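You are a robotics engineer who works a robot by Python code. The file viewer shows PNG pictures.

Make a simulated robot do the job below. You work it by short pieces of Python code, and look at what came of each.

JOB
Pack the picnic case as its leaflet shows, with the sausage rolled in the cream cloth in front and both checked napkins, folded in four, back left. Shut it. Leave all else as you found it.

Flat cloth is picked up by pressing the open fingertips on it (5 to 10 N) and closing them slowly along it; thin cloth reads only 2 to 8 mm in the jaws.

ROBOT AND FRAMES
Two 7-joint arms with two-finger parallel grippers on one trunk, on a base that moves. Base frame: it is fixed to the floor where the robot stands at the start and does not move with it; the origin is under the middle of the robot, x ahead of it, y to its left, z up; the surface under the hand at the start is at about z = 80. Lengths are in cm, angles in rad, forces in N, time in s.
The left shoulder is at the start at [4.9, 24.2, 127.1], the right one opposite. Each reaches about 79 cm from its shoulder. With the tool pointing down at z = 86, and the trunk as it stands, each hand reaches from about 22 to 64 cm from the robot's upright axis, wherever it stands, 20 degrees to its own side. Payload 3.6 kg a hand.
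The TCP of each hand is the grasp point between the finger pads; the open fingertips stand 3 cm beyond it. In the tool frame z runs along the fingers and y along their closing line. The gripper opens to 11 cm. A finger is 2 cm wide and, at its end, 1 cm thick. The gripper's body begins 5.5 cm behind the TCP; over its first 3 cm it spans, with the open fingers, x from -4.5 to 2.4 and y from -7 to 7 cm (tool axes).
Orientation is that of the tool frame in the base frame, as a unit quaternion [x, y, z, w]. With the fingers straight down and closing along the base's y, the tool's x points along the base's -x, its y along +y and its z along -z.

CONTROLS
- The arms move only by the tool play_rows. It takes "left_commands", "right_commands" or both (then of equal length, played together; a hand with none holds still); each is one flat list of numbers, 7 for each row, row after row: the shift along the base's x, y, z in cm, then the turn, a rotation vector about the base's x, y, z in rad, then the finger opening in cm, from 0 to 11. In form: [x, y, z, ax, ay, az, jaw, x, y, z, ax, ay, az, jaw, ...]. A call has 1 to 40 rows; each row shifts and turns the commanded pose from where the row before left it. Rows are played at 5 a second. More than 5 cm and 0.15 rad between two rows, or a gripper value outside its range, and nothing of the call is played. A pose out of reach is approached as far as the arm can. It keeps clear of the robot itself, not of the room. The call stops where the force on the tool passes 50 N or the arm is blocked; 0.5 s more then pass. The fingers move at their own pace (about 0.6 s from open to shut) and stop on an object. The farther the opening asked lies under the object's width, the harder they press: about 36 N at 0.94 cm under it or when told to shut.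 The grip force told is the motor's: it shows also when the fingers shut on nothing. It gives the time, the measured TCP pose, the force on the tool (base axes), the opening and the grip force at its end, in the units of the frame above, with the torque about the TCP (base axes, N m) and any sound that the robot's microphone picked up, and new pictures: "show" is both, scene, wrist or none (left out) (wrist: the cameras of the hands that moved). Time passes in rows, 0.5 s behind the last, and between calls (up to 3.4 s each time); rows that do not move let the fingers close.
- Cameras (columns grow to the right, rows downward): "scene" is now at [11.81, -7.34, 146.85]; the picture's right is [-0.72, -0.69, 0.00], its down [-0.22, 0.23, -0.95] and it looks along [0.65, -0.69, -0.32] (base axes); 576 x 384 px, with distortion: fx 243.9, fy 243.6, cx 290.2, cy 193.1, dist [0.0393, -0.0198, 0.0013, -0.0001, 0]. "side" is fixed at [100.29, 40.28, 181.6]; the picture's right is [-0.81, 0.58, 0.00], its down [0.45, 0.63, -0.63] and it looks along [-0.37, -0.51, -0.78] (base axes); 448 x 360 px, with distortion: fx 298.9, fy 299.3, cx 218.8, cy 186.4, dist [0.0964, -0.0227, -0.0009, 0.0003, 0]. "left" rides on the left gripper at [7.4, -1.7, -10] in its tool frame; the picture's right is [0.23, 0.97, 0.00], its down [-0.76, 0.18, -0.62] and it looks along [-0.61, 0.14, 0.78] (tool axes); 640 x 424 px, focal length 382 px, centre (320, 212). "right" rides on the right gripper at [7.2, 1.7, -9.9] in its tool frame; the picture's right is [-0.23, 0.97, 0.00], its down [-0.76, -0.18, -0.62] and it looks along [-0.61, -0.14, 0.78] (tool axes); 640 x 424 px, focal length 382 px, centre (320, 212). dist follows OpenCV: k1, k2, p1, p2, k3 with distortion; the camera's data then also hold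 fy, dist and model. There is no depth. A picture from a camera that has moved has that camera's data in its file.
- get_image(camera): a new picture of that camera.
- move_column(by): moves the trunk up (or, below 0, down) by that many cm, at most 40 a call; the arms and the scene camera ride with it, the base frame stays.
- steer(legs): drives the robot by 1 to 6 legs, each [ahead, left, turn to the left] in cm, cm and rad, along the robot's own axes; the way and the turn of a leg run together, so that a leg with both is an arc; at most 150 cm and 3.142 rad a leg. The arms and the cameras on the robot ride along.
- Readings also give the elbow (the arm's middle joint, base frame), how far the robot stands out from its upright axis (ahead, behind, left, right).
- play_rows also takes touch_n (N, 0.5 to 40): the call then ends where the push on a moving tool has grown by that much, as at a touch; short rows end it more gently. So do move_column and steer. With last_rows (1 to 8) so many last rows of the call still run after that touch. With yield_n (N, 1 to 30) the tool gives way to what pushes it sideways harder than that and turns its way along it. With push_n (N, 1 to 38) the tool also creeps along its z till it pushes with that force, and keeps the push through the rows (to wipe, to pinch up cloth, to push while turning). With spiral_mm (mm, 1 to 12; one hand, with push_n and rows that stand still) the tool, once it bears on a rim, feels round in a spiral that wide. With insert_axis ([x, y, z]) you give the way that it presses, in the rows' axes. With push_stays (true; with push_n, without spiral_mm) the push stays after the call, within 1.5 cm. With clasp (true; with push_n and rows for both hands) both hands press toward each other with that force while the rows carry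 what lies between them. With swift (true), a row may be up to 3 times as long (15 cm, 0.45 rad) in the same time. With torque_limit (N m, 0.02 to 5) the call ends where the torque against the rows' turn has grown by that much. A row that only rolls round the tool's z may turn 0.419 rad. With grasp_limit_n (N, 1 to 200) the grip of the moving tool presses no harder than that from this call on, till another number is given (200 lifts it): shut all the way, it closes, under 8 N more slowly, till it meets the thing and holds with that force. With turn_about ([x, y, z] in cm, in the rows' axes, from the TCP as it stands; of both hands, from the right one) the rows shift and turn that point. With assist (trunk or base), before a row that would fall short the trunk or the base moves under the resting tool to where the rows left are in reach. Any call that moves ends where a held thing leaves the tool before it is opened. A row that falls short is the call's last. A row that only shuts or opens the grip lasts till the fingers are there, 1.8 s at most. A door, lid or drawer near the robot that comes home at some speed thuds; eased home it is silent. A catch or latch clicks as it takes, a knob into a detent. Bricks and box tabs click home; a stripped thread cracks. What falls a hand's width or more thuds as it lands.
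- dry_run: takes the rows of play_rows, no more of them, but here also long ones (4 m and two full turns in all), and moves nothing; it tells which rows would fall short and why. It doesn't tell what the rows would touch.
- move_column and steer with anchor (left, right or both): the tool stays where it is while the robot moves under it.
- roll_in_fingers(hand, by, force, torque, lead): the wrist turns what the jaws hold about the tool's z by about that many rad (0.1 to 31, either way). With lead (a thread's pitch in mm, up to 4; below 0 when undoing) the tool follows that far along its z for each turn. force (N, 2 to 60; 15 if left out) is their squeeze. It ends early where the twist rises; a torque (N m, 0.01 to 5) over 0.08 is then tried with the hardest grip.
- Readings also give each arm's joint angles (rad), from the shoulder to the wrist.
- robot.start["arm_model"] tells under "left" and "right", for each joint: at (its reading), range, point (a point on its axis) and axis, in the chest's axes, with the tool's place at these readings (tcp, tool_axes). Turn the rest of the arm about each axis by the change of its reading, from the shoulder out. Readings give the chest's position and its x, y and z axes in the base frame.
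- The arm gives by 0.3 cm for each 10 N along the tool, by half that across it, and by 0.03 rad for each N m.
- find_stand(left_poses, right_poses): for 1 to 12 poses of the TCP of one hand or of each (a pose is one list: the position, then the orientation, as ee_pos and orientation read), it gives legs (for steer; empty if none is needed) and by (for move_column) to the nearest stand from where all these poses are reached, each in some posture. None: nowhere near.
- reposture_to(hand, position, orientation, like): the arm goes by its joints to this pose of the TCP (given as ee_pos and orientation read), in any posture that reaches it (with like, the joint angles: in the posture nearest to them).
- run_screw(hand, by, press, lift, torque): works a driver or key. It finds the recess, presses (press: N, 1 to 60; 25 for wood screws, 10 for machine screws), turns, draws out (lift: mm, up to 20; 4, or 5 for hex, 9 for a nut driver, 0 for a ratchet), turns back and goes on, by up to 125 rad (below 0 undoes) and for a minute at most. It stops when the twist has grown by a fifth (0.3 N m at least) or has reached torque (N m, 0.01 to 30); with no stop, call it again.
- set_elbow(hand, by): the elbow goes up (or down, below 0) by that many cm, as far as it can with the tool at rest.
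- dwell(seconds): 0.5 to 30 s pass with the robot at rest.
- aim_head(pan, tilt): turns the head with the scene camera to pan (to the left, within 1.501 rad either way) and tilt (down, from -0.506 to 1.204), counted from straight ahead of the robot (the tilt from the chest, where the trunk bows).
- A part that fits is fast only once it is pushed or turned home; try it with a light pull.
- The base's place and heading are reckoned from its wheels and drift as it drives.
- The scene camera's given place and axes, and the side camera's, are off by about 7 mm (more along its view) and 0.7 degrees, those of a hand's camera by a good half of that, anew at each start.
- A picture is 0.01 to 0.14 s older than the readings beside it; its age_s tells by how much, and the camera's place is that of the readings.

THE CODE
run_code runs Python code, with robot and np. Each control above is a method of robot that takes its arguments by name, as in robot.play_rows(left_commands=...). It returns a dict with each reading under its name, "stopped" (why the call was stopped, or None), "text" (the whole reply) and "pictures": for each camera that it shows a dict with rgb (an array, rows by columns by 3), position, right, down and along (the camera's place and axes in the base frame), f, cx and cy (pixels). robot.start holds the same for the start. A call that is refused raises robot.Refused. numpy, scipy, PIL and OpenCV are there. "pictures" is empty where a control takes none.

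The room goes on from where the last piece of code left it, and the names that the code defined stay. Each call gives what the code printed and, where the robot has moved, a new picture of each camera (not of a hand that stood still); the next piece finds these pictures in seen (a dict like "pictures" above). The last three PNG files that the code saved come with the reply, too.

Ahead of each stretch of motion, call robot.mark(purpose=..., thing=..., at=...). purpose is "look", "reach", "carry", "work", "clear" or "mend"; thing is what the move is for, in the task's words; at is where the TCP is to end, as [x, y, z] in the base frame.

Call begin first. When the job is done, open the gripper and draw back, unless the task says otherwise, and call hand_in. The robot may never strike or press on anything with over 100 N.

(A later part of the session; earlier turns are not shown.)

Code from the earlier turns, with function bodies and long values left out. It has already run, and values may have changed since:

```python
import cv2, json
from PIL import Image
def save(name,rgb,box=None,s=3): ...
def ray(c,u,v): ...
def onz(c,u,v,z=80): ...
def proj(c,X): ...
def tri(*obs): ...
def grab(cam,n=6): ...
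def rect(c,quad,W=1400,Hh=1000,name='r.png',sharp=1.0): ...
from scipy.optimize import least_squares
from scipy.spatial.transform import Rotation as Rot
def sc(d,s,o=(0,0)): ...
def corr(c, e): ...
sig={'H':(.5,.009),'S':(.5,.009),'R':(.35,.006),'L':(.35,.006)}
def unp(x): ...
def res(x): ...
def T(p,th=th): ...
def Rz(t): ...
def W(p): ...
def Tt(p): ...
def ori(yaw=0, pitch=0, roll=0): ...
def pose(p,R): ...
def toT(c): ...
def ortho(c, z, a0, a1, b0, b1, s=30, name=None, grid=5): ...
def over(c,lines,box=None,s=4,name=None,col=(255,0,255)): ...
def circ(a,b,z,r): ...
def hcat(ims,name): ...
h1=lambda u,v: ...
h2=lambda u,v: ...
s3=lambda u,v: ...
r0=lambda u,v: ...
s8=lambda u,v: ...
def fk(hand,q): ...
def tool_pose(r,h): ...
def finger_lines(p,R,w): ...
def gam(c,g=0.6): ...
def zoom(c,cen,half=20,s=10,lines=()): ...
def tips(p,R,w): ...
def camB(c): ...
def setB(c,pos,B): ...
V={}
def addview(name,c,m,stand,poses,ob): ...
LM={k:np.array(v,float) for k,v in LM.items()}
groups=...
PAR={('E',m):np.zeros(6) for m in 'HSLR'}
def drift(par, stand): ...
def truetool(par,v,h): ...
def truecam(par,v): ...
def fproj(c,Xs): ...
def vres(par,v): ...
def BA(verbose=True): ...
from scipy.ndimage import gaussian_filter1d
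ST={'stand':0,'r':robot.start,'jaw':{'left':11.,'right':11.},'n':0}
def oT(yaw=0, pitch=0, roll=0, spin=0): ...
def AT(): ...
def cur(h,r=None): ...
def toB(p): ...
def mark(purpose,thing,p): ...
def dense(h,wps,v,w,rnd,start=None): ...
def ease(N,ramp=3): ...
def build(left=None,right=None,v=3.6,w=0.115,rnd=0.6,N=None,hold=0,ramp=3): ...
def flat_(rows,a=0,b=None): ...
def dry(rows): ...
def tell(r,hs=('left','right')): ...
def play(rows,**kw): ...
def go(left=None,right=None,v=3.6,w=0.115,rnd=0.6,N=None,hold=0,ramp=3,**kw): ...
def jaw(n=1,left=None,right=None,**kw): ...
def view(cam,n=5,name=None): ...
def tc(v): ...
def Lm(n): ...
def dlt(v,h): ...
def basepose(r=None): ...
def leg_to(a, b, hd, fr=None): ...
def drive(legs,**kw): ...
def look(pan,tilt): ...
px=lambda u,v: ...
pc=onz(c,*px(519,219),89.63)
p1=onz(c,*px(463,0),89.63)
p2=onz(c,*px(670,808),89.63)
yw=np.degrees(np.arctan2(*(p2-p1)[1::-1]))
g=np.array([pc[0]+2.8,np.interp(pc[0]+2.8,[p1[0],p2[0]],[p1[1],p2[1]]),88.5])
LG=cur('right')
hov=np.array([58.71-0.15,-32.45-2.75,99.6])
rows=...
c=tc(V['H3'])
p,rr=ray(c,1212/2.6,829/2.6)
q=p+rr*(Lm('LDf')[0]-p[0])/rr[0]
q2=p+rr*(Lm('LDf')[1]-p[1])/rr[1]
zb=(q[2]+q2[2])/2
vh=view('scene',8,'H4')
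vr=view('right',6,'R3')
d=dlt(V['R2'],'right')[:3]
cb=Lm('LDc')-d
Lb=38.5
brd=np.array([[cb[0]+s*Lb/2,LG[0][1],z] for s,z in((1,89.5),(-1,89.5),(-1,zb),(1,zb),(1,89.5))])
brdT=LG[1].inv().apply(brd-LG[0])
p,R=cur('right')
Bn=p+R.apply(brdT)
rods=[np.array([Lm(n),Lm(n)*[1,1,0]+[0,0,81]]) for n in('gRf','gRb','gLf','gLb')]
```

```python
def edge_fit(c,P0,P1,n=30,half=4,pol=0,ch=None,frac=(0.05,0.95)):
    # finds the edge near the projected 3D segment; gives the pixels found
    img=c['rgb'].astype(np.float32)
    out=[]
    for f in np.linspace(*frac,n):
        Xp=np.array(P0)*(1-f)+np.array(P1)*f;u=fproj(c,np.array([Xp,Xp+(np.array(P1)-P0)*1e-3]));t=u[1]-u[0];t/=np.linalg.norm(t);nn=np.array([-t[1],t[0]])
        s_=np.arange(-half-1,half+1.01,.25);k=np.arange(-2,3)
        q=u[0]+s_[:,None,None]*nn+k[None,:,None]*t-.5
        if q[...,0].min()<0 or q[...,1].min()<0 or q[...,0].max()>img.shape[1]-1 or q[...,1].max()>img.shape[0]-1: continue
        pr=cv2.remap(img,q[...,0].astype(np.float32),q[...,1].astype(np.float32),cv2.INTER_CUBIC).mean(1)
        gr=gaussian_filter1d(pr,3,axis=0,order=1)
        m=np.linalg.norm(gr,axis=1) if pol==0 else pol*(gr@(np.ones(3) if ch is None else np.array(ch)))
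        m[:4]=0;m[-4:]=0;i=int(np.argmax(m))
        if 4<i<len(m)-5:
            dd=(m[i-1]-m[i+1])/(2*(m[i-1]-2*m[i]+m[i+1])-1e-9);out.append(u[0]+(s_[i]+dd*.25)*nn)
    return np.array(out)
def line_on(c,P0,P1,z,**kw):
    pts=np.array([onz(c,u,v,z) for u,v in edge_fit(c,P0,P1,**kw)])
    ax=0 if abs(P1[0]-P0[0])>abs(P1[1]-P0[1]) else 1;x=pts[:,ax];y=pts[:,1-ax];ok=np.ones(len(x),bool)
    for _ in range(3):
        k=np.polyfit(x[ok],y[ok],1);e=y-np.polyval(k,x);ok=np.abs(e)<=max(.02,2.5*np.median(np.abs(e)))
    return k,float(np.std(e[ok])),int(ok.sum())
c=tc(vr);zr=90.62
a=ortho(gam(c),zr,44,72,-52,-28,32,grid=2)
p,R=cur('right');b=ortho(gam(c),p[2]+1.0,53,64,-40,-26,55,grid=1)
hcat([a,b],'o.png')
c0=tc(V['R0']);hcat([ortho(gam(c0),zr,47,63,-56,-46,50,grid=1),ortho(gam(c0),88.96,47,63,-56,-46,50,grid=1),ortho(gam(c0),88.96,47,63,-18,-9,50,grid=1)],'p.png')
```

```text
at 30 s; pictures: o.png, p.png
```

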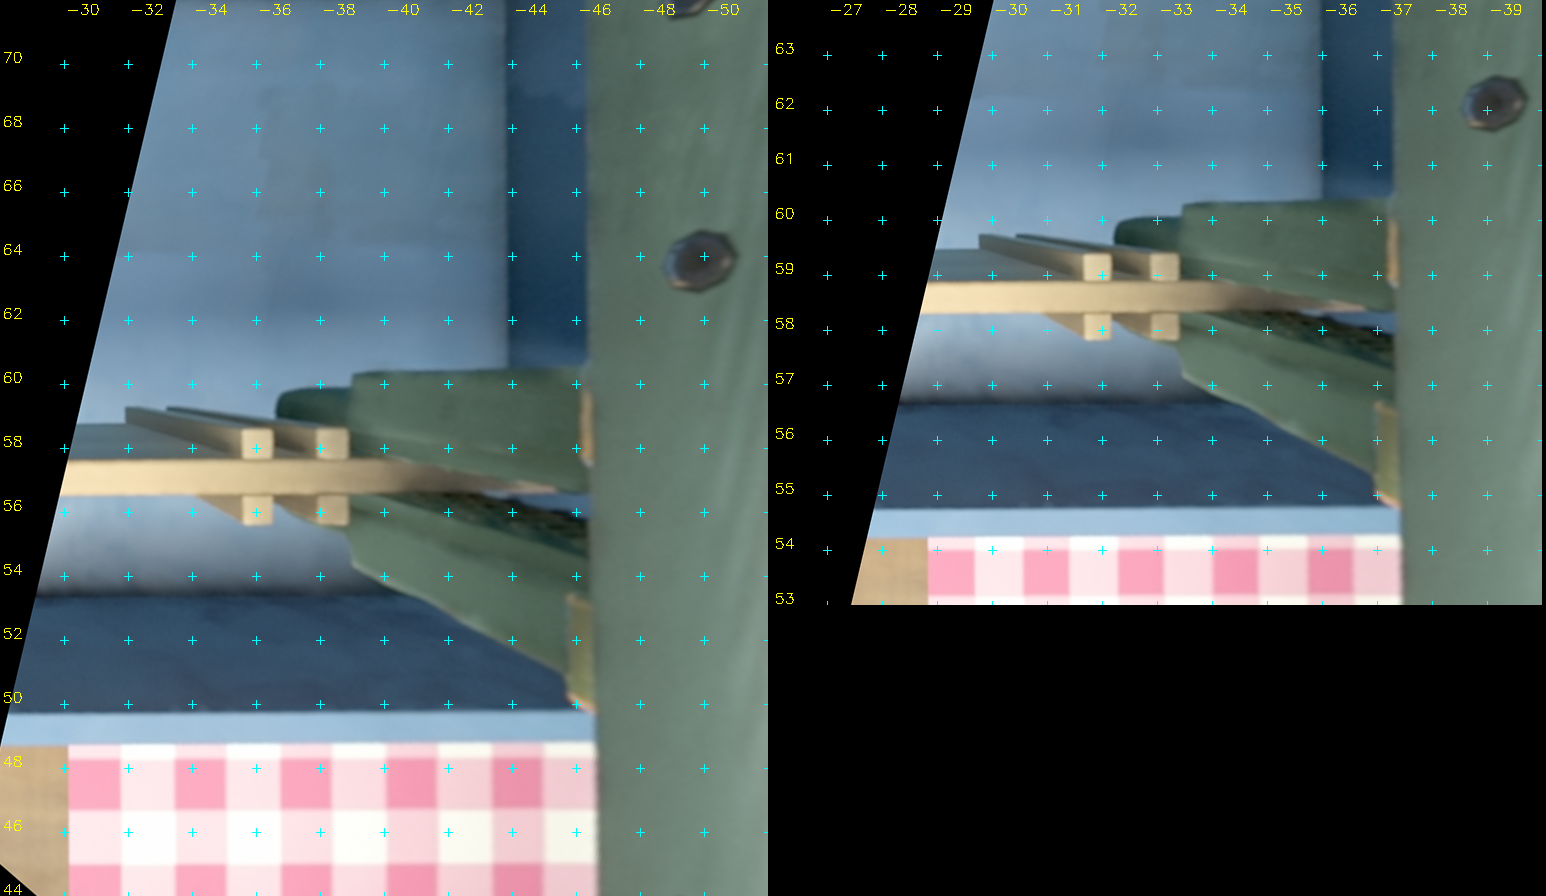

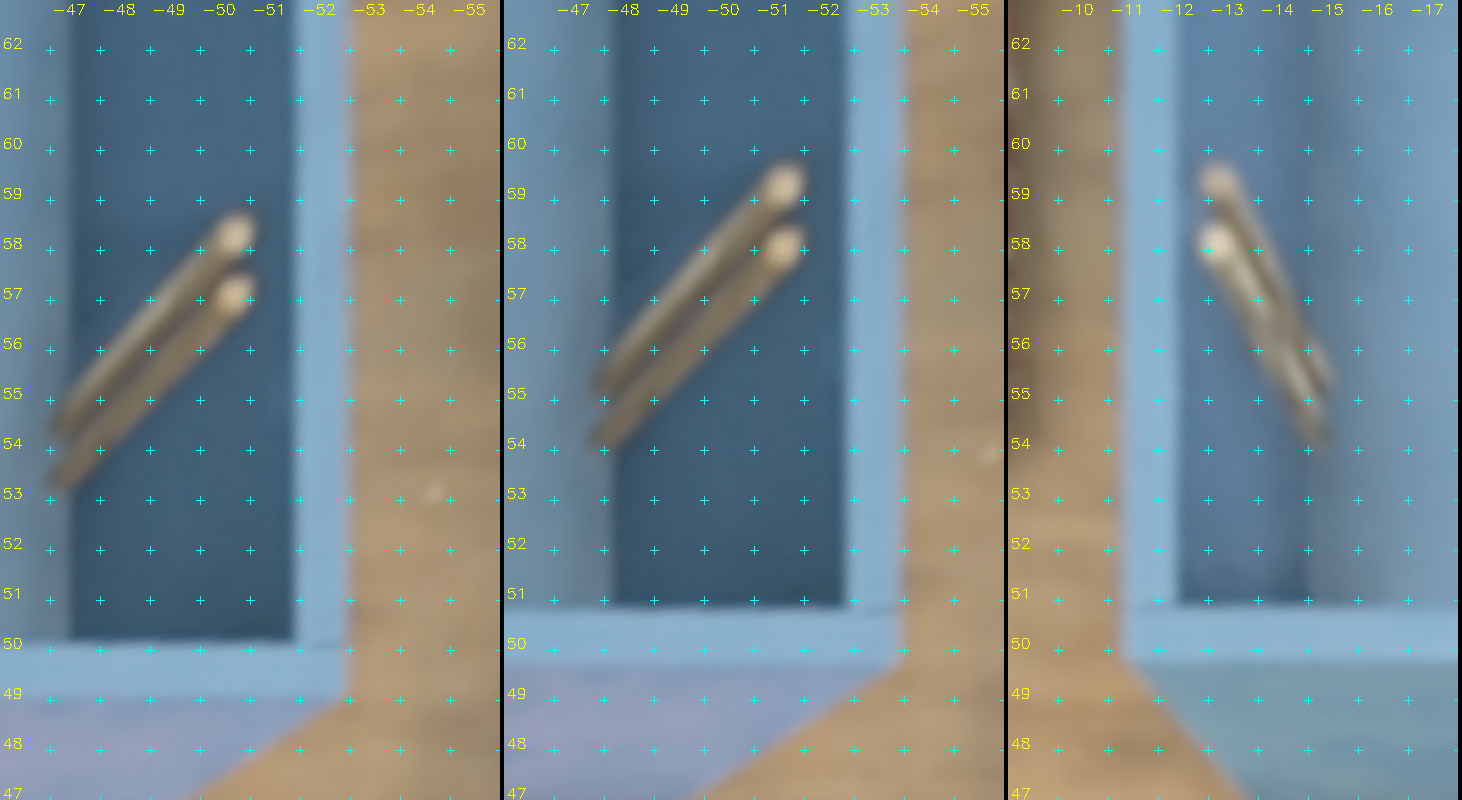

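```python
# parametric case: centre a,b, yaw, half depth, half width, wall, rim z, floor z
PAR[('K',)]=np.array([64.2,-32.45,-0.004,15.0,20.5,1.0,90.62,81.1])
def kpt(par,x,y,z):
    k=par[('K',)];cs,sn=np.cos(k[2]),np.sin(k[2]);return np.array([k[0]+cs*x-sn*y,k[1]+sn*x+cs*y,z])
def kedge(par,name):
    k=par[('K',)];lev,side=name
    A_,B_=(k[3],k[4]) if lev in'ob' else (k[3]-k[5],k[4]-k[5]);z={'o':k[6],'i':k[6],'f':k[7],'b':par[('Z','table')][0]}[lev]
    e={'F':((-A_,-B_),(-A_,B_)),'B':((A_,-B_),(A_,B_)),'R':((-A_,-B_),(A_,-B_)),'L':((-A_,B_),(A_,B_))}[side]
    return kpt(par,*e[0],z),kpt(par,*e[1],z)
def medge(par,v,name):
    if name[0]=='brd':   # board in the hand: ('brd',key,hand,(sx0,sy0,sz0),(sx1,sy1,sz1))
        b=par[('B',name[1])];p,R,_=truetool(par,v,name[2])
        f=lambda s:p+R@Rot.from_rotvec([0,b[5],0]).as_matrix()@np.array([b[0]+s[0]*b[1],s[1]*b[4],b[2] if s[2]<0 else b[3]])
        return f(name[3]),f(name[4])
    return kedge(par,name)
def find_edges(v,half=3):
    c=truecam(PAR,v);v['lines']=[]
    for name,f0,f1,*o in v.get('edges',[]):
        P0,P1=medge(PAR,v,name);pts=edge_fit(c,P0,P1,n=8,half=half,frac=(f0,f1),**(o[0] if o else {}))
        if len(pts): v['lines'].append((name,pts,np.array([ray(dict(c,position=np.zeros(3),right=np.eye(3)[0],down=np.eye(3)[1],along=np.eye(3)[2]),*q)[1] for q in pts])))
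def lres(par,v):
    c=truecam(par,v);B=np.stack([c['right'],c['down'],c['along']],1);out=[]
    for name,pts,rays in v.get('lines',[]):
        P0,P1=medge(par,v,name);n=np.cross(P0-c['position'],P1-c['position'])@B;n/=np.linalg.norm(n[:2])
        out.append((rays/rays[:,2:])@n*c['f'])
    return out
PRI={}
def BA(verbose=True,only=None,free=None):
    VV={k:v for k,v in V.items() if only is None or k in only}
    for v in VV.values():
        if v['stand']: PAR.setdefault(('D',v['stand']),np.zeros(3))
        hs={n[0] for n in v['obs'] if isinstance(n,tuple)}|({'left'} if v['m']=='L' else {'right'} if v['m']=='R' else set())|{e[0][2] for e in v.get('edges',[]) if e[0][0]=='brd'}
        for h in hs: PAR.setdefault(('T',v['poses'][h][0]),np.zeros(6))
        for n in v['obs']:
            if not isinstance(n,tuple): PAR.setdefault(('X',n),LM[n].copy())
    keys=list(PAR) if free is None else free;off=np.cumsum([0]+[len(PAR[k]) for k in keys])
    un=lambda x:{**PAR,**{k:x[off[i]:off[i+1]] for i,k in enumerate(keys)}}
    rob=lambda e:e/(1+(e/1.5)**2)**.3
    def f(x):
        par=un(x);r=[]
        for k in keys:
            a=par[k]
            if k in PRI: r+=[(a-PRI[k][0])/PRI[k][1]]
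            elif k[0]=='E': r+=[a[:3]/sig[k[1]][0],a[3:]/sig[k[1]][1]]
            elif k[0]=='T': r+=[a[:3]/.25,a[3:]/.005]
            elif k[0]=='D': r+=[a/[3,3,.05]]
            elif k[0]=='X': r+=[(a-LM[k[1]])/5]
            elif k[0]=='fin': r+=[(a-[1,0])/[.1,.06]]
            elif k[0]=='Z': r+=[np.array([(par[('X',n)][2]-a[0])/.04 for n in groups[k[1]] if ('X',n) in par])]
            elif k[0]=='K':
                for n,(sx,sy) in{'kFLt':(-1,1),'kFRt':(-1,-1)}.items(): r+=[(par[('X',n)]-kpt(par,sx*a[3],sy*a[4],a[6]))/.1]
        for v in VV.values():
            if v['obs']: r.append(rob((vres(par,v)/.6).ravel()))
            for e in lres(par,v): r.append(rob(e/.8))
        return np.concatenate(r)
    s=least_squares(f,np.concatenate([PAR[k] for k in keys]),x_scale='jac',max_nfev=10)
    PAR.update(un(s.x))
    if verbose:
        print('cost',round(s.cost,1))
        for k in keys:
            if k[0] in'ET': print(k,PAR[k][:3],np.degrees(PAR[k][3:]))
            elif k[0]=='D': print(k,PAR[k][:2],np.degrees(PAR[k][2]).round(2))
            elif k[0] in'KB': print(k,np.round(PAR[k],3).tolist())
            elif k[0]!='X': print(k,PAR[k])
        for nm,v in VV.items():
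            s_=''
            if v['obs']:
                e=vres(PAR,v);s_+=' rms %.2f %s'%(np.sqrt((e**2).mean()),[(n,e[i].round(1).tolist()) for i,n in enumerate(v['obs']) if np.abs(e[i]).max()>1.5])
            print(nm,s_,' '.join('%s:%.1f'%(l[0] if len(l[0])==2 else 'brd',np.median(e)) for l,e in zip(v.get('lines',[]),lres(PAR,v))))
V['R0']['edges']=[('oF',.05,.95),('iF',.05,.95),('bF',.05,.95),('oR',.05,.6),('iR',.05,.6),('oL',.05,.7),('iL',.05,.7),('fR',.1,.6),('fB',.35,.95),('fL',.4,.95),('iB',.35,.6)]
V['H3']['edges']=[('oF',.05,.95),('iF',.05,.95),('bF',.05,.95),('oR',.05,.95),('iR',.05,.95),('oL',.05,.95),('iL',.05,.95),('fR',.5,.95),('fB',.05,.95),('fL',.5,.95),('iB',.05,.95)]
V['R1']['edges']=[('oF',.05,.35),('iF',.05,.35),('bF',.05,.9),('iR',.05,.7),('fB',.03,.3)]
V['R3']['edges']=[('oF',.2,.55),('iF',.2,.55),('fF',.2,.55),('fR',.45,.95),('fB',.03,.35)]
V['H4']['edges']=[('oF',.05,.95),('iF',.05,.95),('bF',.05,.95),('oR',.05,.3),('iR',.05,.3),('oL',.05,.3),('iL',.05,.3)]
V['R3']['obs']={'pFL':(98.5,49)}
c=tc(V['R3']);print(onz(c,572,185,81.1),onz(c,98.5,49,79.88),Lm('pFL'),c['position'])
def showedges(v,box=None,s=2.4):
    c=truecam(PAR,v);L=[]
    for name,f0,f1,*o in v.get('edges',[]):
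        P0,P1=medge(PAR,v,name);L.append(np.array([P0*(1-f)+P1*f for f in np.linspace(f0,f1,6)]))
    im=over(gam(c,.7),L,box,s);b=box or (0,0)
    for l in v.get('lines',[]):
        for q in l[1]: cv2.circle(im,tuple(np.round((q-b[:2])*s).astype(int).tolist()),2,(0,255,0),-1)
    return im
for k in('R0','H3','R1','H4'): find_edges(V[k],2.5)
find_edges(V['R3'],9)
BA()
for k in('R0','H3','R1','H4','R3'): find_edges(V[k],2.5)
BA()
Image.fromarray(showedges(V['R3'],(0,0,640,300))).save('o.png')
```

```text
[ 77.98 -51.88  81.1 ] [ 42.2  -31.67  79.88] [ 47.1  -31.38  79.97] [ 60.24 -27.41 109.81]
cost 222.5
('E', 'H') [ 0.02 -0.62  0.73] [0.07 0.19 0.11]
('E', 'S') [0.16 0.37 0.31] [-0.03 -0.38  0.03]
('E', 'L') [0.17 0.26 0.19] [ 0.26 -0.07 -0.02]
('E', 'R') [-0.07  0.3  -1.15] [-0.02 -0.4   0.2 ]
('fin',) [0.98 0.09]
('T', 'l0') [-0.38 -0.18 -0.07] [ 0.23  0.24 -0.28]
('T', 'r0') [ 0.26 -0.07  0.09] [ 0.03 -0.11 -0.  ]
('Z', 'table') [80.04]
('Z', 'rim') [90.72]
('Z', 'rod') [88.99]
('Z', 'tray') [81.86]
('Z', 'ld') [89.62]
('Z', 'sd') [89.47]
('Z', 'cups') [87.67]
('T', 'l0_9.0') [-0.09 -0.21 -0.01] [-0.13 -0.01 -0.18]
('D', 1) [-0.12  0.27] 0.34
('T', 'r1_17.1') [ 0.38 -0.   -0.05] [-0.   -0.04 -0.08]
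('T', 'r1_20.2') [ 0.04 -0.05  0.14] [ 0.02 -0.04 -0.05]
('K',) [64.134, -32.407, -0.003, 15.135, 20.469, 0.983, 90.739, 80.379]
('T', 'r1_30.1') [0.15 0.43 0.  ] [ 0.17  0.23 -0.31]
H1  rms 0.28 [] 
H2  rms 0.46 [('kFLb', [0.2, 1.5])] 
R0  rms 0.29 [] oF:-0.0 iF:-0.1 bF:0.0 oR:0.1 iR:-0.5 oL:-0.3 iL:0.1 fR:1.2 fB:0.2 fL:0.3 iB:-2.3
L0  rms 0.26 [] 
S0  rms 0.33 [] 
L1  rms 0.31 [] 
H3  rms 0.43 [] oF:-0.1 iF:-0.1 bF:-0.2 oR:0.0 iR:-0.1 oL:-0.0 iL:0.0 fR:0.5 fB:-0.1 fL:0.7 iB:1.2
R1  rms 0.28 [] oF:0.2 iF:-0.2 bF:0.1 iR:-0.2 fB:-0.0
R2  rms 2.04 [(('right', -1, -1), [0.1, 5.9]), (('right', 1, 1), [-1.2, 1.8])] 
H4  oF:-0.1 iF:-0.1 bF:-0.2 oR:0.0 iR:-0.2 oL:-0.1 iL:0.0
R3  rms 42.25 [('pFL', [59.0, -9.6])] oF:12.8 iF:-0.6 fF:3.9 fR:0.0 fB:-0.0
S4  
cost 159.8
('E', 'H') [ 0.03 -0.63  0.73] [0.06 0.22 0.13]
('E', 'S') [0.11 0.34 0.36] [-0.02 -0.36  0.05]
('E', 'L') [0.18 0.27 0.18] [ 0.27 -0.08 -0.01]
('E', 'R') [-0.07  0.3  -1.16] [-0.02 -0.4   0.24]
('fin',) [0.98 0.1 ]
('T', 'l0') [-0.37 -0.22 -0.07] [ 0.23  0.25 -0.3 ]
('T', 'r0') [ 0.25 -0.11  0.08] [ 0.01 -0.09 -0.01]
('Z', 'table') [80.06]
('Z', 'rim') [90.73]
('Z', 'rod') [89.]
('Z', 'tray') [81.88]
('Z', 'ld') [89.63]
('Z', 'sd') [89.47]
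('Z', 'cups') [87.67]
('T', 'l0_9.0') [-0.07 -0.24 -0.02] [-0.13 -0.01 -0.19]
('D', 1) [-0.13  0.27] 0.33
('T', 'r1_17.1') [ 0.37 -0.04 -0.04] [-0.02 -0.01 -0.1 ]
('T', 'r1_20.2') [ 0.01 -0.09  0.12] [ 0.01 -0.04 -0.05]
('K',) [64.295, -32.456, -0.004, 15.333, 20.473, 0.988, 90.741, 79.947]
('T', 'r1_30.1') [0.18 0.83 0.05] [ 0.15  0.15 -0.37]
H1  rms 0.28 [] 
H2  rms 0.46 [] 
R0  rms 0.29 [] oF:0.0 iF:-0.1 bF:-0.0 oR:0.0 iR:-0.5 oL:-0.2 iL:0.1 fR:2.4 fB:0.1 fL:-0.1 iB:0.6
L0  rms 0.26 [] 
S0  rms 0.33 [] 
L1  rms 0.30 [] 
H3  rms 0.44 [] oF:-0.1 iF:-0.1 bF:-0.2 oR:-0.0 iR:-0.1 oL:-0.0 iL:0.0 fR:1.0 fB:0.1 fL:0.5 iB:0.4
R1  rms 0.27 [] oF:0.3 iF:-0.2 bF:0.1 iR:-0.2 fB:-0.1
R2  rms 2.06 [(('right', -1, -1), [0.1, 5.9]), (('right', 1, 1), [-1.1, 1.8])] 
H4  oF:-0.1 iF:-0.1 bF:-0.2 oR:0.0 iR:-0.2 oL:-0.1 iL:-0.0
R3  rms 43.30 [('pFL', [61.2, -3.0])] oF:0.1 iF:-0.3 fF:0.9 fR:0.0 fB:-0.1
S4
at 30 s; pictures: o.png
```

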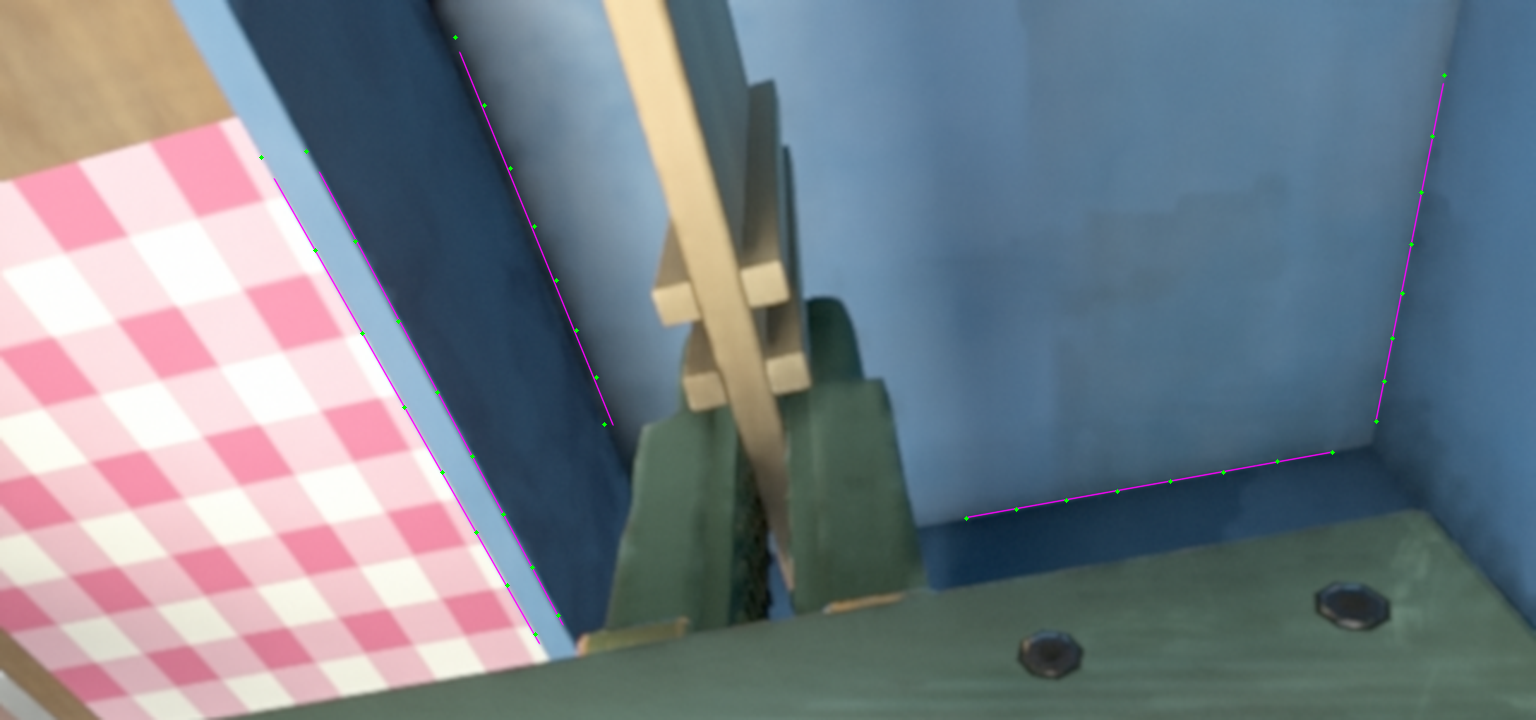

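```python
def nappt(par,k,i,j):
    s,t=i/11,j/11;g=lambda n:par[('X',k+n)]
    return (1-s)*((1-t)*g('FL')+t*g('FR'))+s*((1-t)*g('NL')+t*g('NR'))
def opt(par,v,n):
    if isinstance(n,tuple):
        p,R,w=truetool(par,v,n[0]);f=par[('fin',)];return p+R@[n[2]*f[0],n[1]*(w/2+f[1]),3.0]
    return par[('X',n)]
def vres(par,v):
    c=truecam(par,v);Xs=[opt(par,v,n) for n in v['obs']];U=list(v['obs'].values())
    return fproj(c,np.array(Xs))-np.array(U)
def nres(par,v):
    out=[]
    c=truecam(par,v)
    for k,(ij,U) in v.get('nap',{}).items():
        s,t=(ij/11).T[:,:,None];g=lambda n:par[('X',k+n)]
        out.append((fproj(c,(1-s)*((1-t)*g('FL')+t*g('FR'))+s*((1-t)*g('NL')+t*g('NR')))-U).ravel())
    return out
_lres=lres
def lres(par,v): return _lres(par,v)+nres(par,v)
def find_nap(v,ks='pg',tol=4):
    c=truecam(PAR,v);v['nap']={}
    for k in ks:
        img=np.ascontiguousarray(c['rgb'][...,1 if k=='p' else 0].astype(np.float32));I=[];U=[]
        for i in range(1,11):
            for j in range(1,11):
                if (i+j)%2 and v['m'] in 'HS': continue
                Xq=np.array([nappt(PAR,k,i+a,j+b) for a,b in((0,0),(.5,.5),(.5,-.5),(-.5,.5),(-.5,-.5))])
                if ((Xq-c['position'])@c['along']).min()<3: continue
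                u=fproj(c,Xq);hw=int(min(7,np.linalg.norm(u[1:]-u[0],axis=1).min()*.9))
                if hw<3 or u.min()<3 or u[:,0].max()>img.shape[1]-4 or u[:,1].max()>img.shape[0]-4: continue
                q=cv2.cornerSubPix(img,np.float32([[u[0]-.5]]),(hw,hw),(-1,-1),(3,30,.01))[0,0]+.5
                if np.linalg.norm(q-u[0])>tol or np.linalg.norm(q-u[0])<1e-4: continue
                w=np.round(u[1:]+q-u[0]-.5).astype(int)
                if w.min()<0 or w[:,0].max()>=img.shape[1] or w[:,1].max()>=img.shape[0]: continue
                col=c['rgb'][w[:,1],w[:,0]];o=np.sort(img[w[:,1],w[:,0]]);m=col[:,0 if k=='p' else 1]
                if o[1]-o[0]>20 and o[3]-o[2]>12 and o[2]-o[1]<18 and m.min()>90: I.append((i,j));U.append(q)
        if len(I)>2:
            I=np.array(I,float);U=np.array(U)
            if len(I)>14: sel=np.linspace(0,len(I)-1,14).astype(int);I=I[sel];U=U[sel]
            v['nap'][k]=(I,U)
    return {k:len(x[0]) for k,x in v['nap'].items()}
V['R3']['obs']={};V['R2']['obs']={k:x for k,x in V['R2']['obs'].items() if not isinstance(k,tuple)}
for k in('R0','H3'): V[k]['edges']=[e for e in V[k]['edges'] if e[0]!='iB']
V['R3']['edges']=[e for e in V['R3']['edges'] if e[0]!='fF']
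PAR[('K',)]=np.array([64.2,-32.45,-0.004,15.0,20.5,1.0,90.7,81.0]);PAR[('T','r1_30.1')]=np.array([.2,0,0,0,0,-.005])
for k in('R0','H3','R1','H4','R3'): find_edges(V[k],3)
for k in('R0','H1','H2','H3','R1','H4','R3','S0'): print(k,find_nap(V[k],tol=6 if k=='R3' else 3))
BA()
```

```text
R0 {'p': 3, 'g': 14}
H1 {'g': 10}
H2 {'p': 14, 'g': 14}
H3 {'p': 14, 'g': 9}
R1 {'p': 4}
H4 {'p': 14, 'g': 9}
R3 {'p': 14}
S0 {}
cost 122.2
('E', 'H') [-0.02 -0.56  0.71] [0.15 0.2  0.06]
('E', 'S') [0.22 0.44 0.22] [-0.01 -0.44  0.04]
('E', 'L') [0.17 0.25 0.22] [ 0.24 -0.07 -0.04]
('E', 'R') [-0.06  0.27 -1.12] [-0.06 -0.42  0.24]
('fin',) [0.97 0.08]
('T', 'l0') [-0.39 -0.17 -0.07] [ 0.21  0.21 -0.27]
('T', 'r0') [ 0.28 -0.01  0.11] [-0.06 -0.11  0.01]
('Z', 'table') [79.97]
('Z', 'rim') [90.7]
('Z', 'rod') [89.]
('Z', 'tray') [81.8]
('Z', 'ld') [89.67]
('Z', 'sd') [89.49]
('Z', 'cups') [87.63]
('T', 'l0_9.0') [-0.08 -0.19 -0.04] [-0.14 -0.02 -0.17]
('D', 1) [-0.08  0.29] 0.3
('T', 'r1_17.1') [0.37 0.01 0.01] [-0.09 -0.07  0.  ]
('T', 'r1_20.2') [ 0.08 -0.07  0.19] [ 0.02 -0.06 -0.04]
('K',) [64.045, -32.397, -0.003, 14.976, 20.482, 0.985, 90.699, 80.782]
('T', 'r1_30.1') [ 0.05  0.06 -0.14] [ 0.12 -0.08 -0.23]
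H1  rms 0.29 [] 
H2  rms 0.47 [('kFLb', [0.1, 1.5])] 
R0  rms 0.25 [] oF:-0.0 iF:-0.1 bF:0.1 oR:0.3 iR:-0.3 oL:-0.3 iL:0.1 fR:0.1 fB:0.1 fL:0.8
L0  rms 0.25 [] 
S0  rms 0.36 [('TNL', [0.6, -1.5])] 
L1  rms 0.35 [] 
H3  rms 0.44 [] oF:-0.1 iF:-0.1 bF:-0.1 oR:0.1 iR:0.0 oL:-0.0 iL:0.0 fR:0.1 fB:-0.2 fL:-1.0
R1  rms 0.32 [] oF:0.1 iF:-0.3 bF:0.1 iR:-0.1 fB:-0.1
R2  rms 0.07 [] 
H4  oF:-0.1 iF:-0.1 bF:-0.1 oR:0.2 iR:-0.1 oL:-0.1 iL:0.0
R3  oF:0.1 iF:-0.2 fR:0.0 fB:0.0
S4
at 30 s; pictures: none, as the robot has not moved
```

```python
c=tc(V['R3']);p,R,_=truetool(PAR,V['R3'],'right');print(p,np.degrees(np.arctan2(-R[0,1],R[1,1])))
zt=p[2]+1.0
for da in(-.28,.28): 
    k,sd,n=line_on(c,(p[0]+da,-29,zt),(p[0]+da,-31.4,zt),zt,half=5,n=20);print(np.degrees(k[0]),np.polyval(k,-30),sd,n)
    k,sd,n=line_on(c,(p[0]+da,-29,zt),(p[0]+da,-34.3,zt),zt,half=4,n=40);print('  long',np.degrees(k[0]),np.polyval(k,-32),sd,n)
rib=[onz(c,u/2.4,v/2.4,zt) for u,v in((674,303),(764,284),(704,389),(789,372))];print(np.mean(rib,0),rib)
gR=(Lm('gRf')+Lm('gRb'))/2;gL=(Lm('gLf')+Lm('gLb'))/2;print(gR,gL,kpt(PAR,-5.5,-19.2,89),kpt(PAR,-5.5,19.2,89))
PAR[('B','L')]=np.array([2.6,19.25,-1.0,7.6,.28,0.]);PRI[('B','L')]=(PAR[('B','L')].copy(),np.array([1,1,.2,1,.01,.01]))
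V['H4']['edges']+=[(('brd','L','right',(-1,-1,1),(1,-1,1)),.05,.4),(('brd','L','right',(-1,-1,1),(1,-1,1)),.6,.95),(('brd','L','right',(-1,1,-1),(1,1,-1)),.12,.3),(('brd','L','right',(-1,1,-1),(1,1,-1)),.6,.95),(('brd','L','right',(-1,-1,-1),(-1,-1,1)),.15,.85),(('brd','L','right',(1,-1,-1),(1,-1,1)),.15,.85)]
find_edges(V['H4'],2);BA(only=['H4','R3'],free=[('B','L'),('T','r1_30.1')])
for sx in(-1,1): print(medge(PAR,V['H4'],('brd','L','right',(sx,0,1),(sx,0,-1))))
hcat([showedges(V['H4'],(165,190,365,300),7.5)],'o.png')
Bn=np.array([medge(PAR,V['H4'],('brd','L','right',s_,s_))[0] for s_ in((-1,0,-1),(1,0,-1),(1,0,1),(-1,0,1),(-1,0,-1))])
over(tc(V['S4']),[Bn],(170,90,250,180),12,'p.png')
```

```text
[ 58.67 -35.03  98.66] -90.1977987781203
-0.2867994882250534 58.50191964628621 0.0025141466696077127 20
  long -0.2930947786379356 58.49720638000434 0.002783225255886311 17
-0.23376269282061524 59.05882872712573 0.001925350127455782 20
  long -0.08048762712997427 59.047238454730724 0.004409372223082326 30
[ 58.77 -32.38  99.66] [array([ 58.22, -31.76,  99.66]), array([ 59.31, -31.78,  99.66]), array([ 58.24, -32.98,  99.66]), array([ 59.33, -32.99,  99.66])]
[ 58.58 -51.54  89.  ] [ 58.72 -13.19  89.  ] [ 58.49 -51.58  89.  ] [ 58.6  -13.18  89.  ]
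cost 12.9
('B', 'L') [2.447, 19.371, -0.818, 7.754, 0.28, 0.0]
('T', 'r1_30.1') [ 0.04  0.07 -0.15] [ 0.08 -0.1  -0.23]
H4  oF:-0.1 iF:-0.1 bF:-0.1 oR:0.2 iR:-0.1 oL:-0.0 iL:0.0 brd:-0.0 brd:0.0 brd:-0.0 brd:-0.0 brd:0.0 brd:0.0
R3  oF:0.1 iF:-0.2 fR:0.0 fB:-0.0
(array([ 58.63, -51.92,  90.84]), array([ 58.6 , -51.95,  99.41]))
(array([ 58.75, -13.18,  90.97]), array([ 58.73, -13.21,  99.55]))
at 30 s; pictures: o.png, p.png
```

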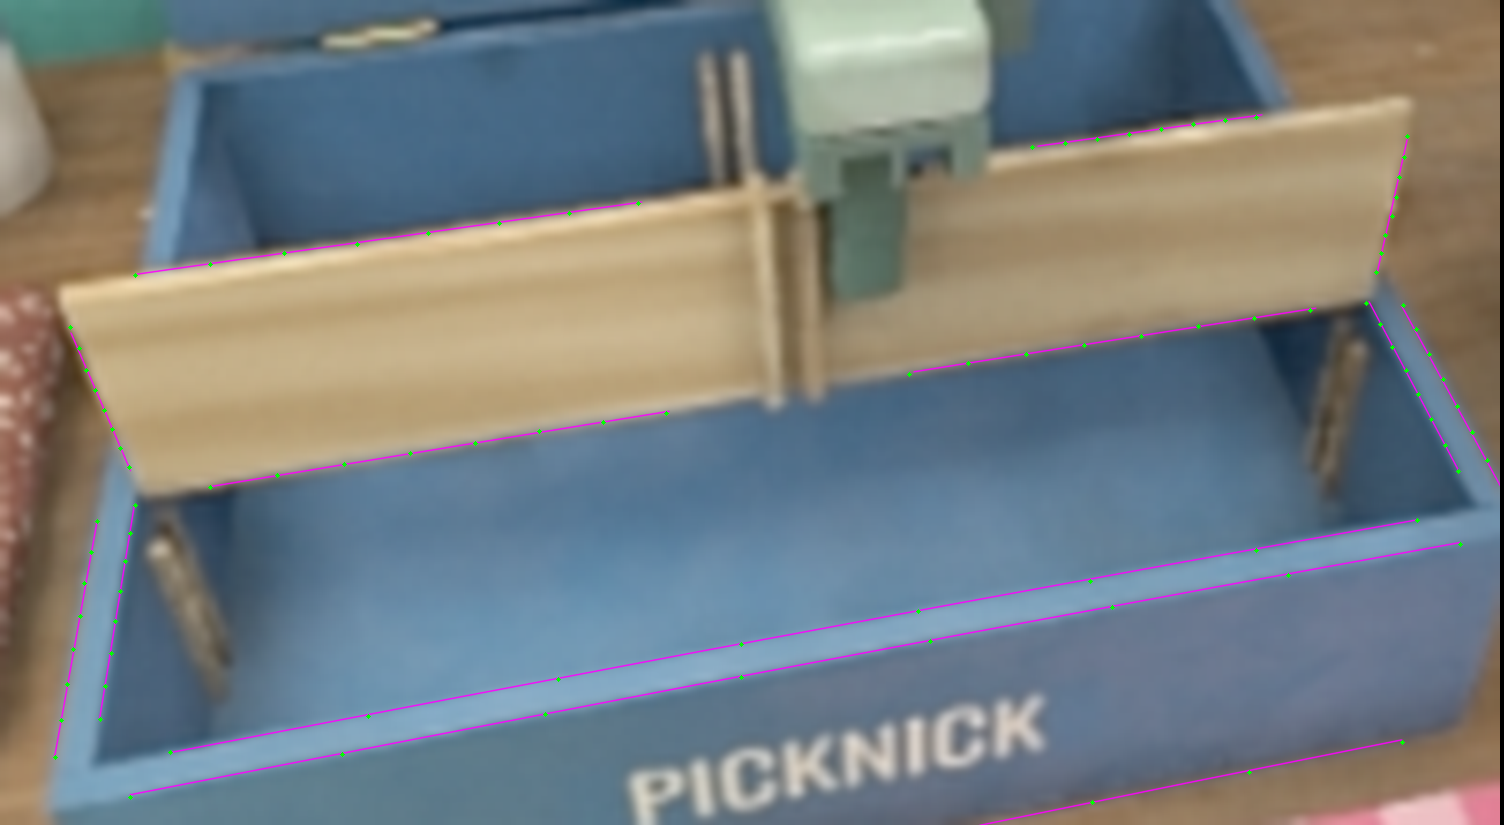

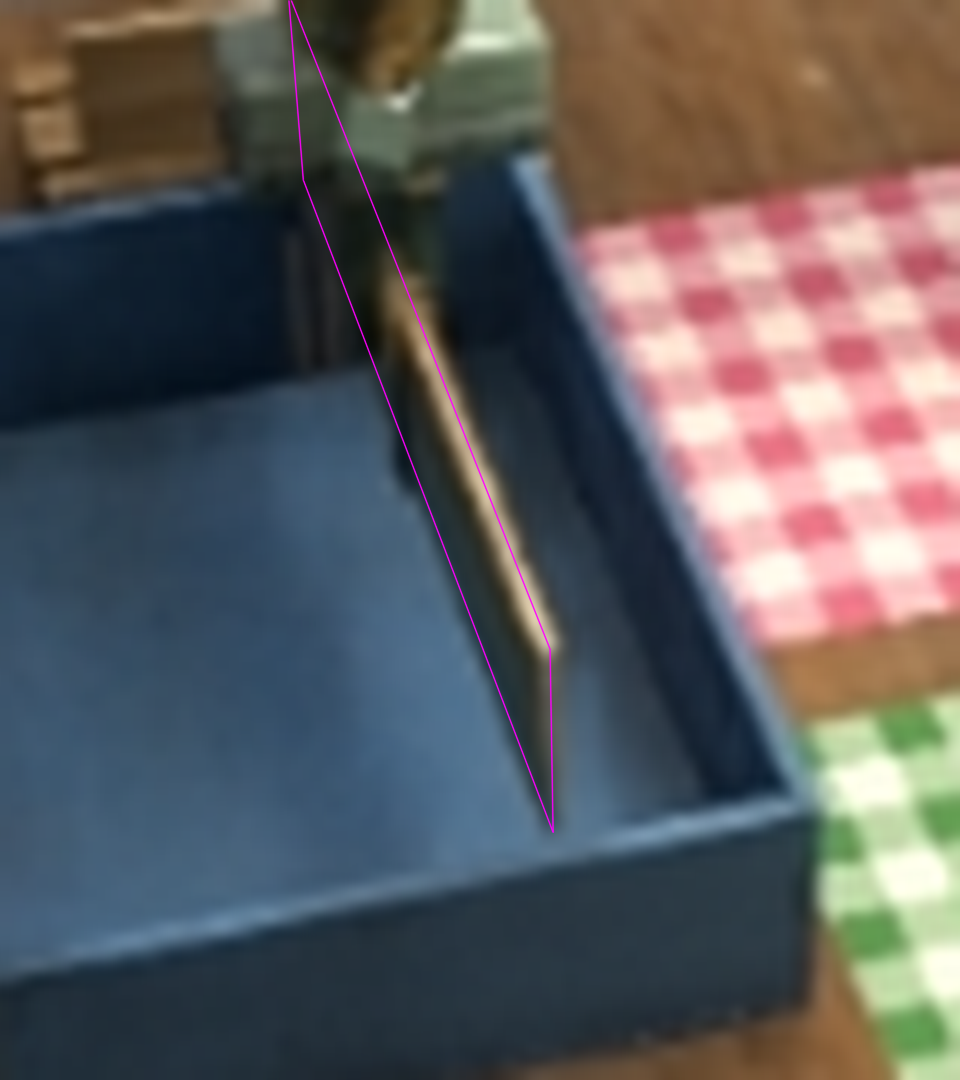

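```python
p,R=cur('right')
q=p+[-0.08,0.12,0]
rows=build(right=[(q+[0,0,0.0],R,0),(q+[0,0,-3.2],R,0)],v=.45,rnd=0,ramp=1.5)
dry(build(right=[(q+[0,0,-10.2],R,0)]))
mark("carry","long divider",q+[0,0,-10.1])
r=play(rows,touch_n=4)
```

```text
dry(4): every row is in reach
right p [ 58.57 -35.02  97.82] z [ 0.  0. -1.] yaw -89.96 w 0.58 gf 35.9 F [-0.03  0.09 -1.3 ] M [-0.05 -0.01  0.  ] q [ 2.28  0.55 -2.52  1.76  2.33 -1.09  3.02] elb [ 46.38 -55.82 132.99]
t 31.7 chest [-1.2, -29.44, 120.25] stopped: stopped in row 5 (right hand): the force on the tool changed by as much as was asked; the commanded pose now lies on the row's line, as far along as the tool got ["right joints allow a turn about the tool's z of: [0.0, -6.283]", "stopped in row 5 (right hand): the force on the tool changed by as much as was asked; the commanded pose now lies on the row's line, as far along as the tool got"]
at 32 s; pictures: scene, right, side
```

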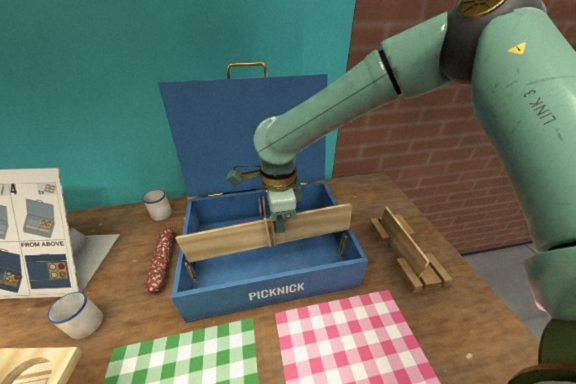

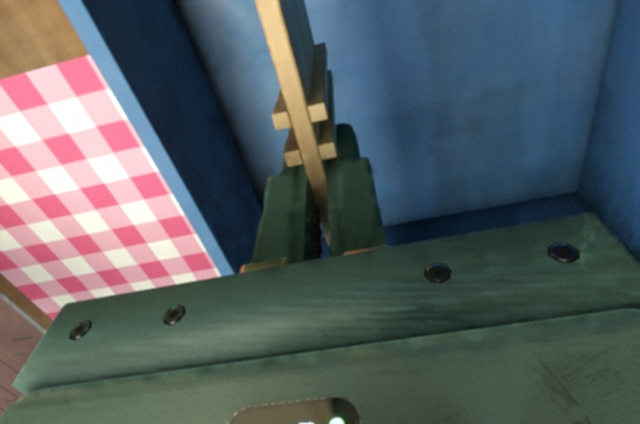

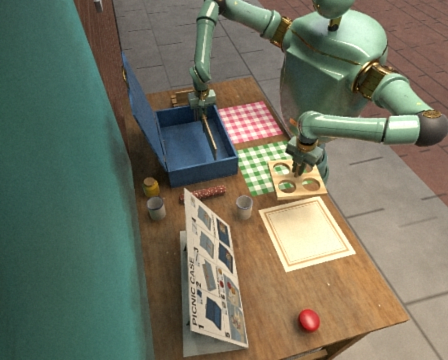

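```python
vh=view('scene',8,'H5');vr=view('right',6,'R5')
V['H5']['edges']=[tuple([(e[0][0],'L2')+e[0][2:]])+e[1:] if e[0][0]=='brd' else e for e in V['H4']['edges']];V['R5']['edges']=V['R3']['edges']
PAR[('B','L2')]=PAR[('B','L')].copy();PRI[('B','L2')]=(PAR[('B','L')].copy(),np.array([1,.02,.3,.3,.01,.1]))
tid=('T',vr['poses']['right'][0]);PAR[tid]=PAR[('T','r1_30.1')].copy()
for it in(4,2):
    find_edges(V['H5'],it);find_edges(V['R5'],3);find_nap(V['R5'],'p');BA(it==2,only=['H5','R5'],free=[('B','L2'),tid])
for sx in(-1,1): print(medge(PAR,V['H5'],('brd','L2','right',(sx,0,1),(sx,0,-1))))
a=over(gam(V['H4']['c'],.7),[],(168,225,218,290),10);b=over(gam(V['H5']['c'],.7),[],(168,225,218,290),10)
a2=over(gam(V['H4']['c'],.7),[],(315,195,365,260),10);b2=over(gam(V['H5']['c'],.7),[],(315,195,365,260),10)
Image.fromarray(np.vstack([np.hstack([a,a2]),np.hstack([b,b2])])).save('o.png')
```

```text
cost 11.8
('B', 'L2') [2.543, 19.372, -0.811, 7.763, 0.28, -0.069]
('T', 'r1_31.7') [ 0.06  0.05 -0.15] [ 0.08 -0.1  -0.28]
H5  oF:-0.1 iF:-0.1 bF:-0.1 oR:0.1 iR:-0.0 oL:-0.1 iL:-0.0 brd:-0.0 brd:0.0 brd:0.0 brd:-0.0 brd:0.0 brd:0.1
R5  oF:0.2 iF:-0.2 fR:-0.0 fB:-0.0
(array([ 58.58, -52.28,  91.05]), array([ 58.55, -51.7 ,  99.6 ]))
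(array([ 58.76, -13.62,  88.45]), array([ 58.72, -13.05,  97.01]))
at 32 s; pictures: o.png
```

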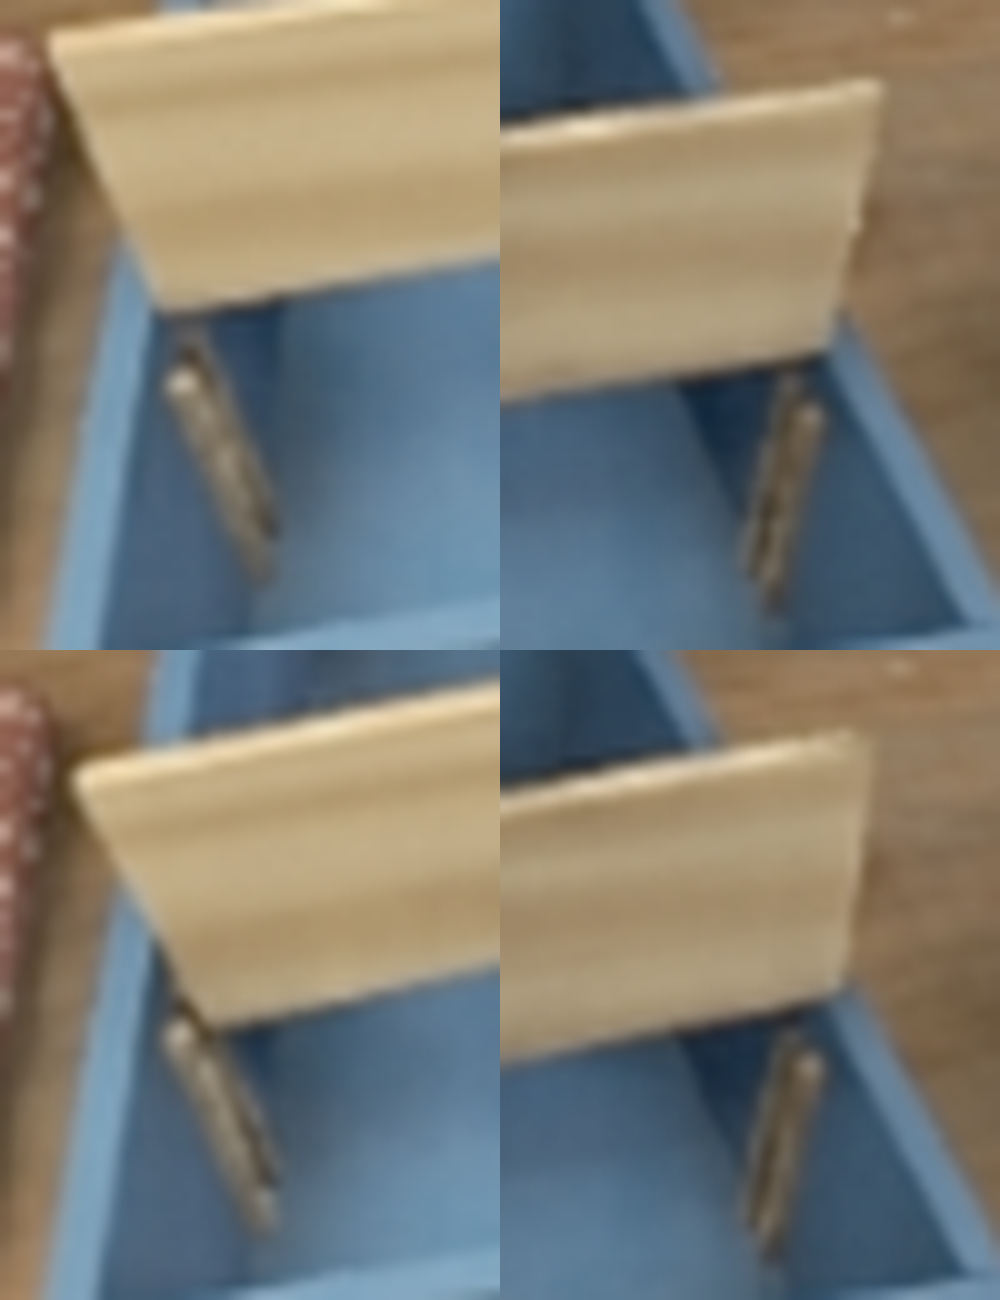

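```python
p,R=cur('right');d=PAR[tid][:3]
piv=medge(PAR,V['H5'],('brd','L2','right',(1,0,1),(1,0,-1)))[0]-d
sh=np.array([-0.05,0.6,0])
def about(p,R,piv,rv): Q=Rot.from_rotvec(rv);return piv+Q.apply(p-piv),Q*R
w1=about(p+sh,R,piv+sh,[0.004,0,0]);w2=about(p+sh,R,piv+sh,[0.035,0,0]);w3=about(p+sh,R,piv+sh,[0.068,0,0])
print(p,w1[0],w2[0],w3[0])
dry(build(right=[(*w3,0),(w3[0]-[0,0,7.7],w3[1],0)]))
mark("mend","long divider",w3[0])
r=go(right=[(*w1,0)],v=.3,ramp=1,hold=2,touch_n=4)
```

```text
[ 58.57 -35.02  97.82] [ 58.52 -34.45  97.73] [ 58.52 -34.73  97.07] [ 58.52 -34.99  96.35]
dry(4): every row is in reach
right p [ 58.52 -34.82  97.86] z [ 0. -0. -1.] yaw -90.03 w 0.54 gf 36.0 F [ 0.01 -1.8  -0.8 ] M [-0.09 -0.04 -0.04] q [ 2.28  0.54 -2.53  1.75  2.33 -1.09  3.02] elb [ 46.36 -55.51 133.1 ]
t 32.8 chest [-1.22, -29.44, 120.26] stopped: stopped in row 3 (right hand): the force on the tool changed by as much as was asked; the commanded pose now lies on the row's line, as far along as the tool got ["right joints allow a turn about the tool's z of: [0.0, -6.283]", "stopped in row 3 (right hand): the force on the tool changed by as much as was asked; the commanded pose now lies on the row's line, as far along as the tool got"]
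at 33 s; pictures: scene, side
```

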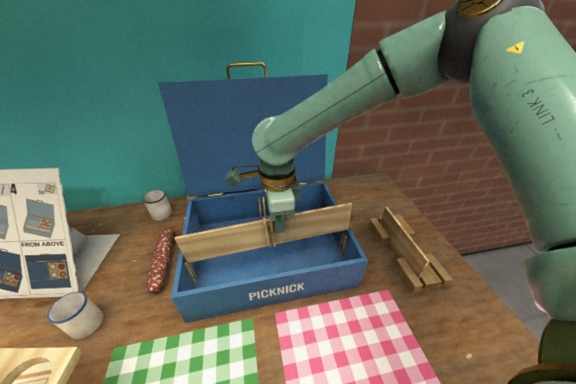

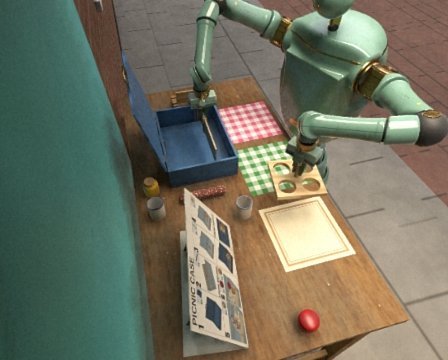

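```python
vh=view('scene',12,'H6');vr=view('right',6,'R6')
V['H6']['edges']=V['H5']['edges'];V['R6']['edges']=V['R3']['edges']
tid=('T',vr['poses']['right'][0]);PAR[tid]=PAR[('T','r1_31.7')].copy()
for it in(3,2):
    find_edges(V['H6'],it);find_edges(V['R6'],3);find_nap(V['R6'],'p');BA(it==2,only=['H6','R6'],free=[('B','L2'),tid])
for sx in(-1,1): print(medge(PAR,V['H6'],('brd','L2','right',(sx,0,1),(sx,0,-1))))
rows_=[]
for k in('H3','H6'):
    rows_.append(np.hstack([over(gam(V[k]['c'],.6),[],(176,245,206,285),16),over(gam(V[k]['c'],.6),[],(328,218,358,258),16)]))
Image.fromarray(np.vstack(rows_)).save('o.png')
```

```text
cost 9.3
('B', 'L2') [2.539, 19.372, -0.794, 7.778, 0.28, -0.069]
('T', 'r1_32.8') [ 0.07  0.06 -0.15] [ 0.09 -0.09 -0.28]
H6  oF:-0.1 iF:-0.1 bF:-0.1 oR:0.1 iR:-0.0 oL:-0.1 iL:-0.0 brd:-0.0 brd:0.0 brd:0.0 brd:-0.0 brd:-0.0 brd:0.0
R6  oF:0.3 iF:-0.3 fR:-0.0 fB:0.1
(array([ 58.53, -52.1 ,  91.12]), array([ 58.49, -51.5 ,  99.67]))
(array([ 58.74, -13.45,  88.43]), array([ 58.71, -12.85,  96.98]))
at 33 s; pictures: o.png
```

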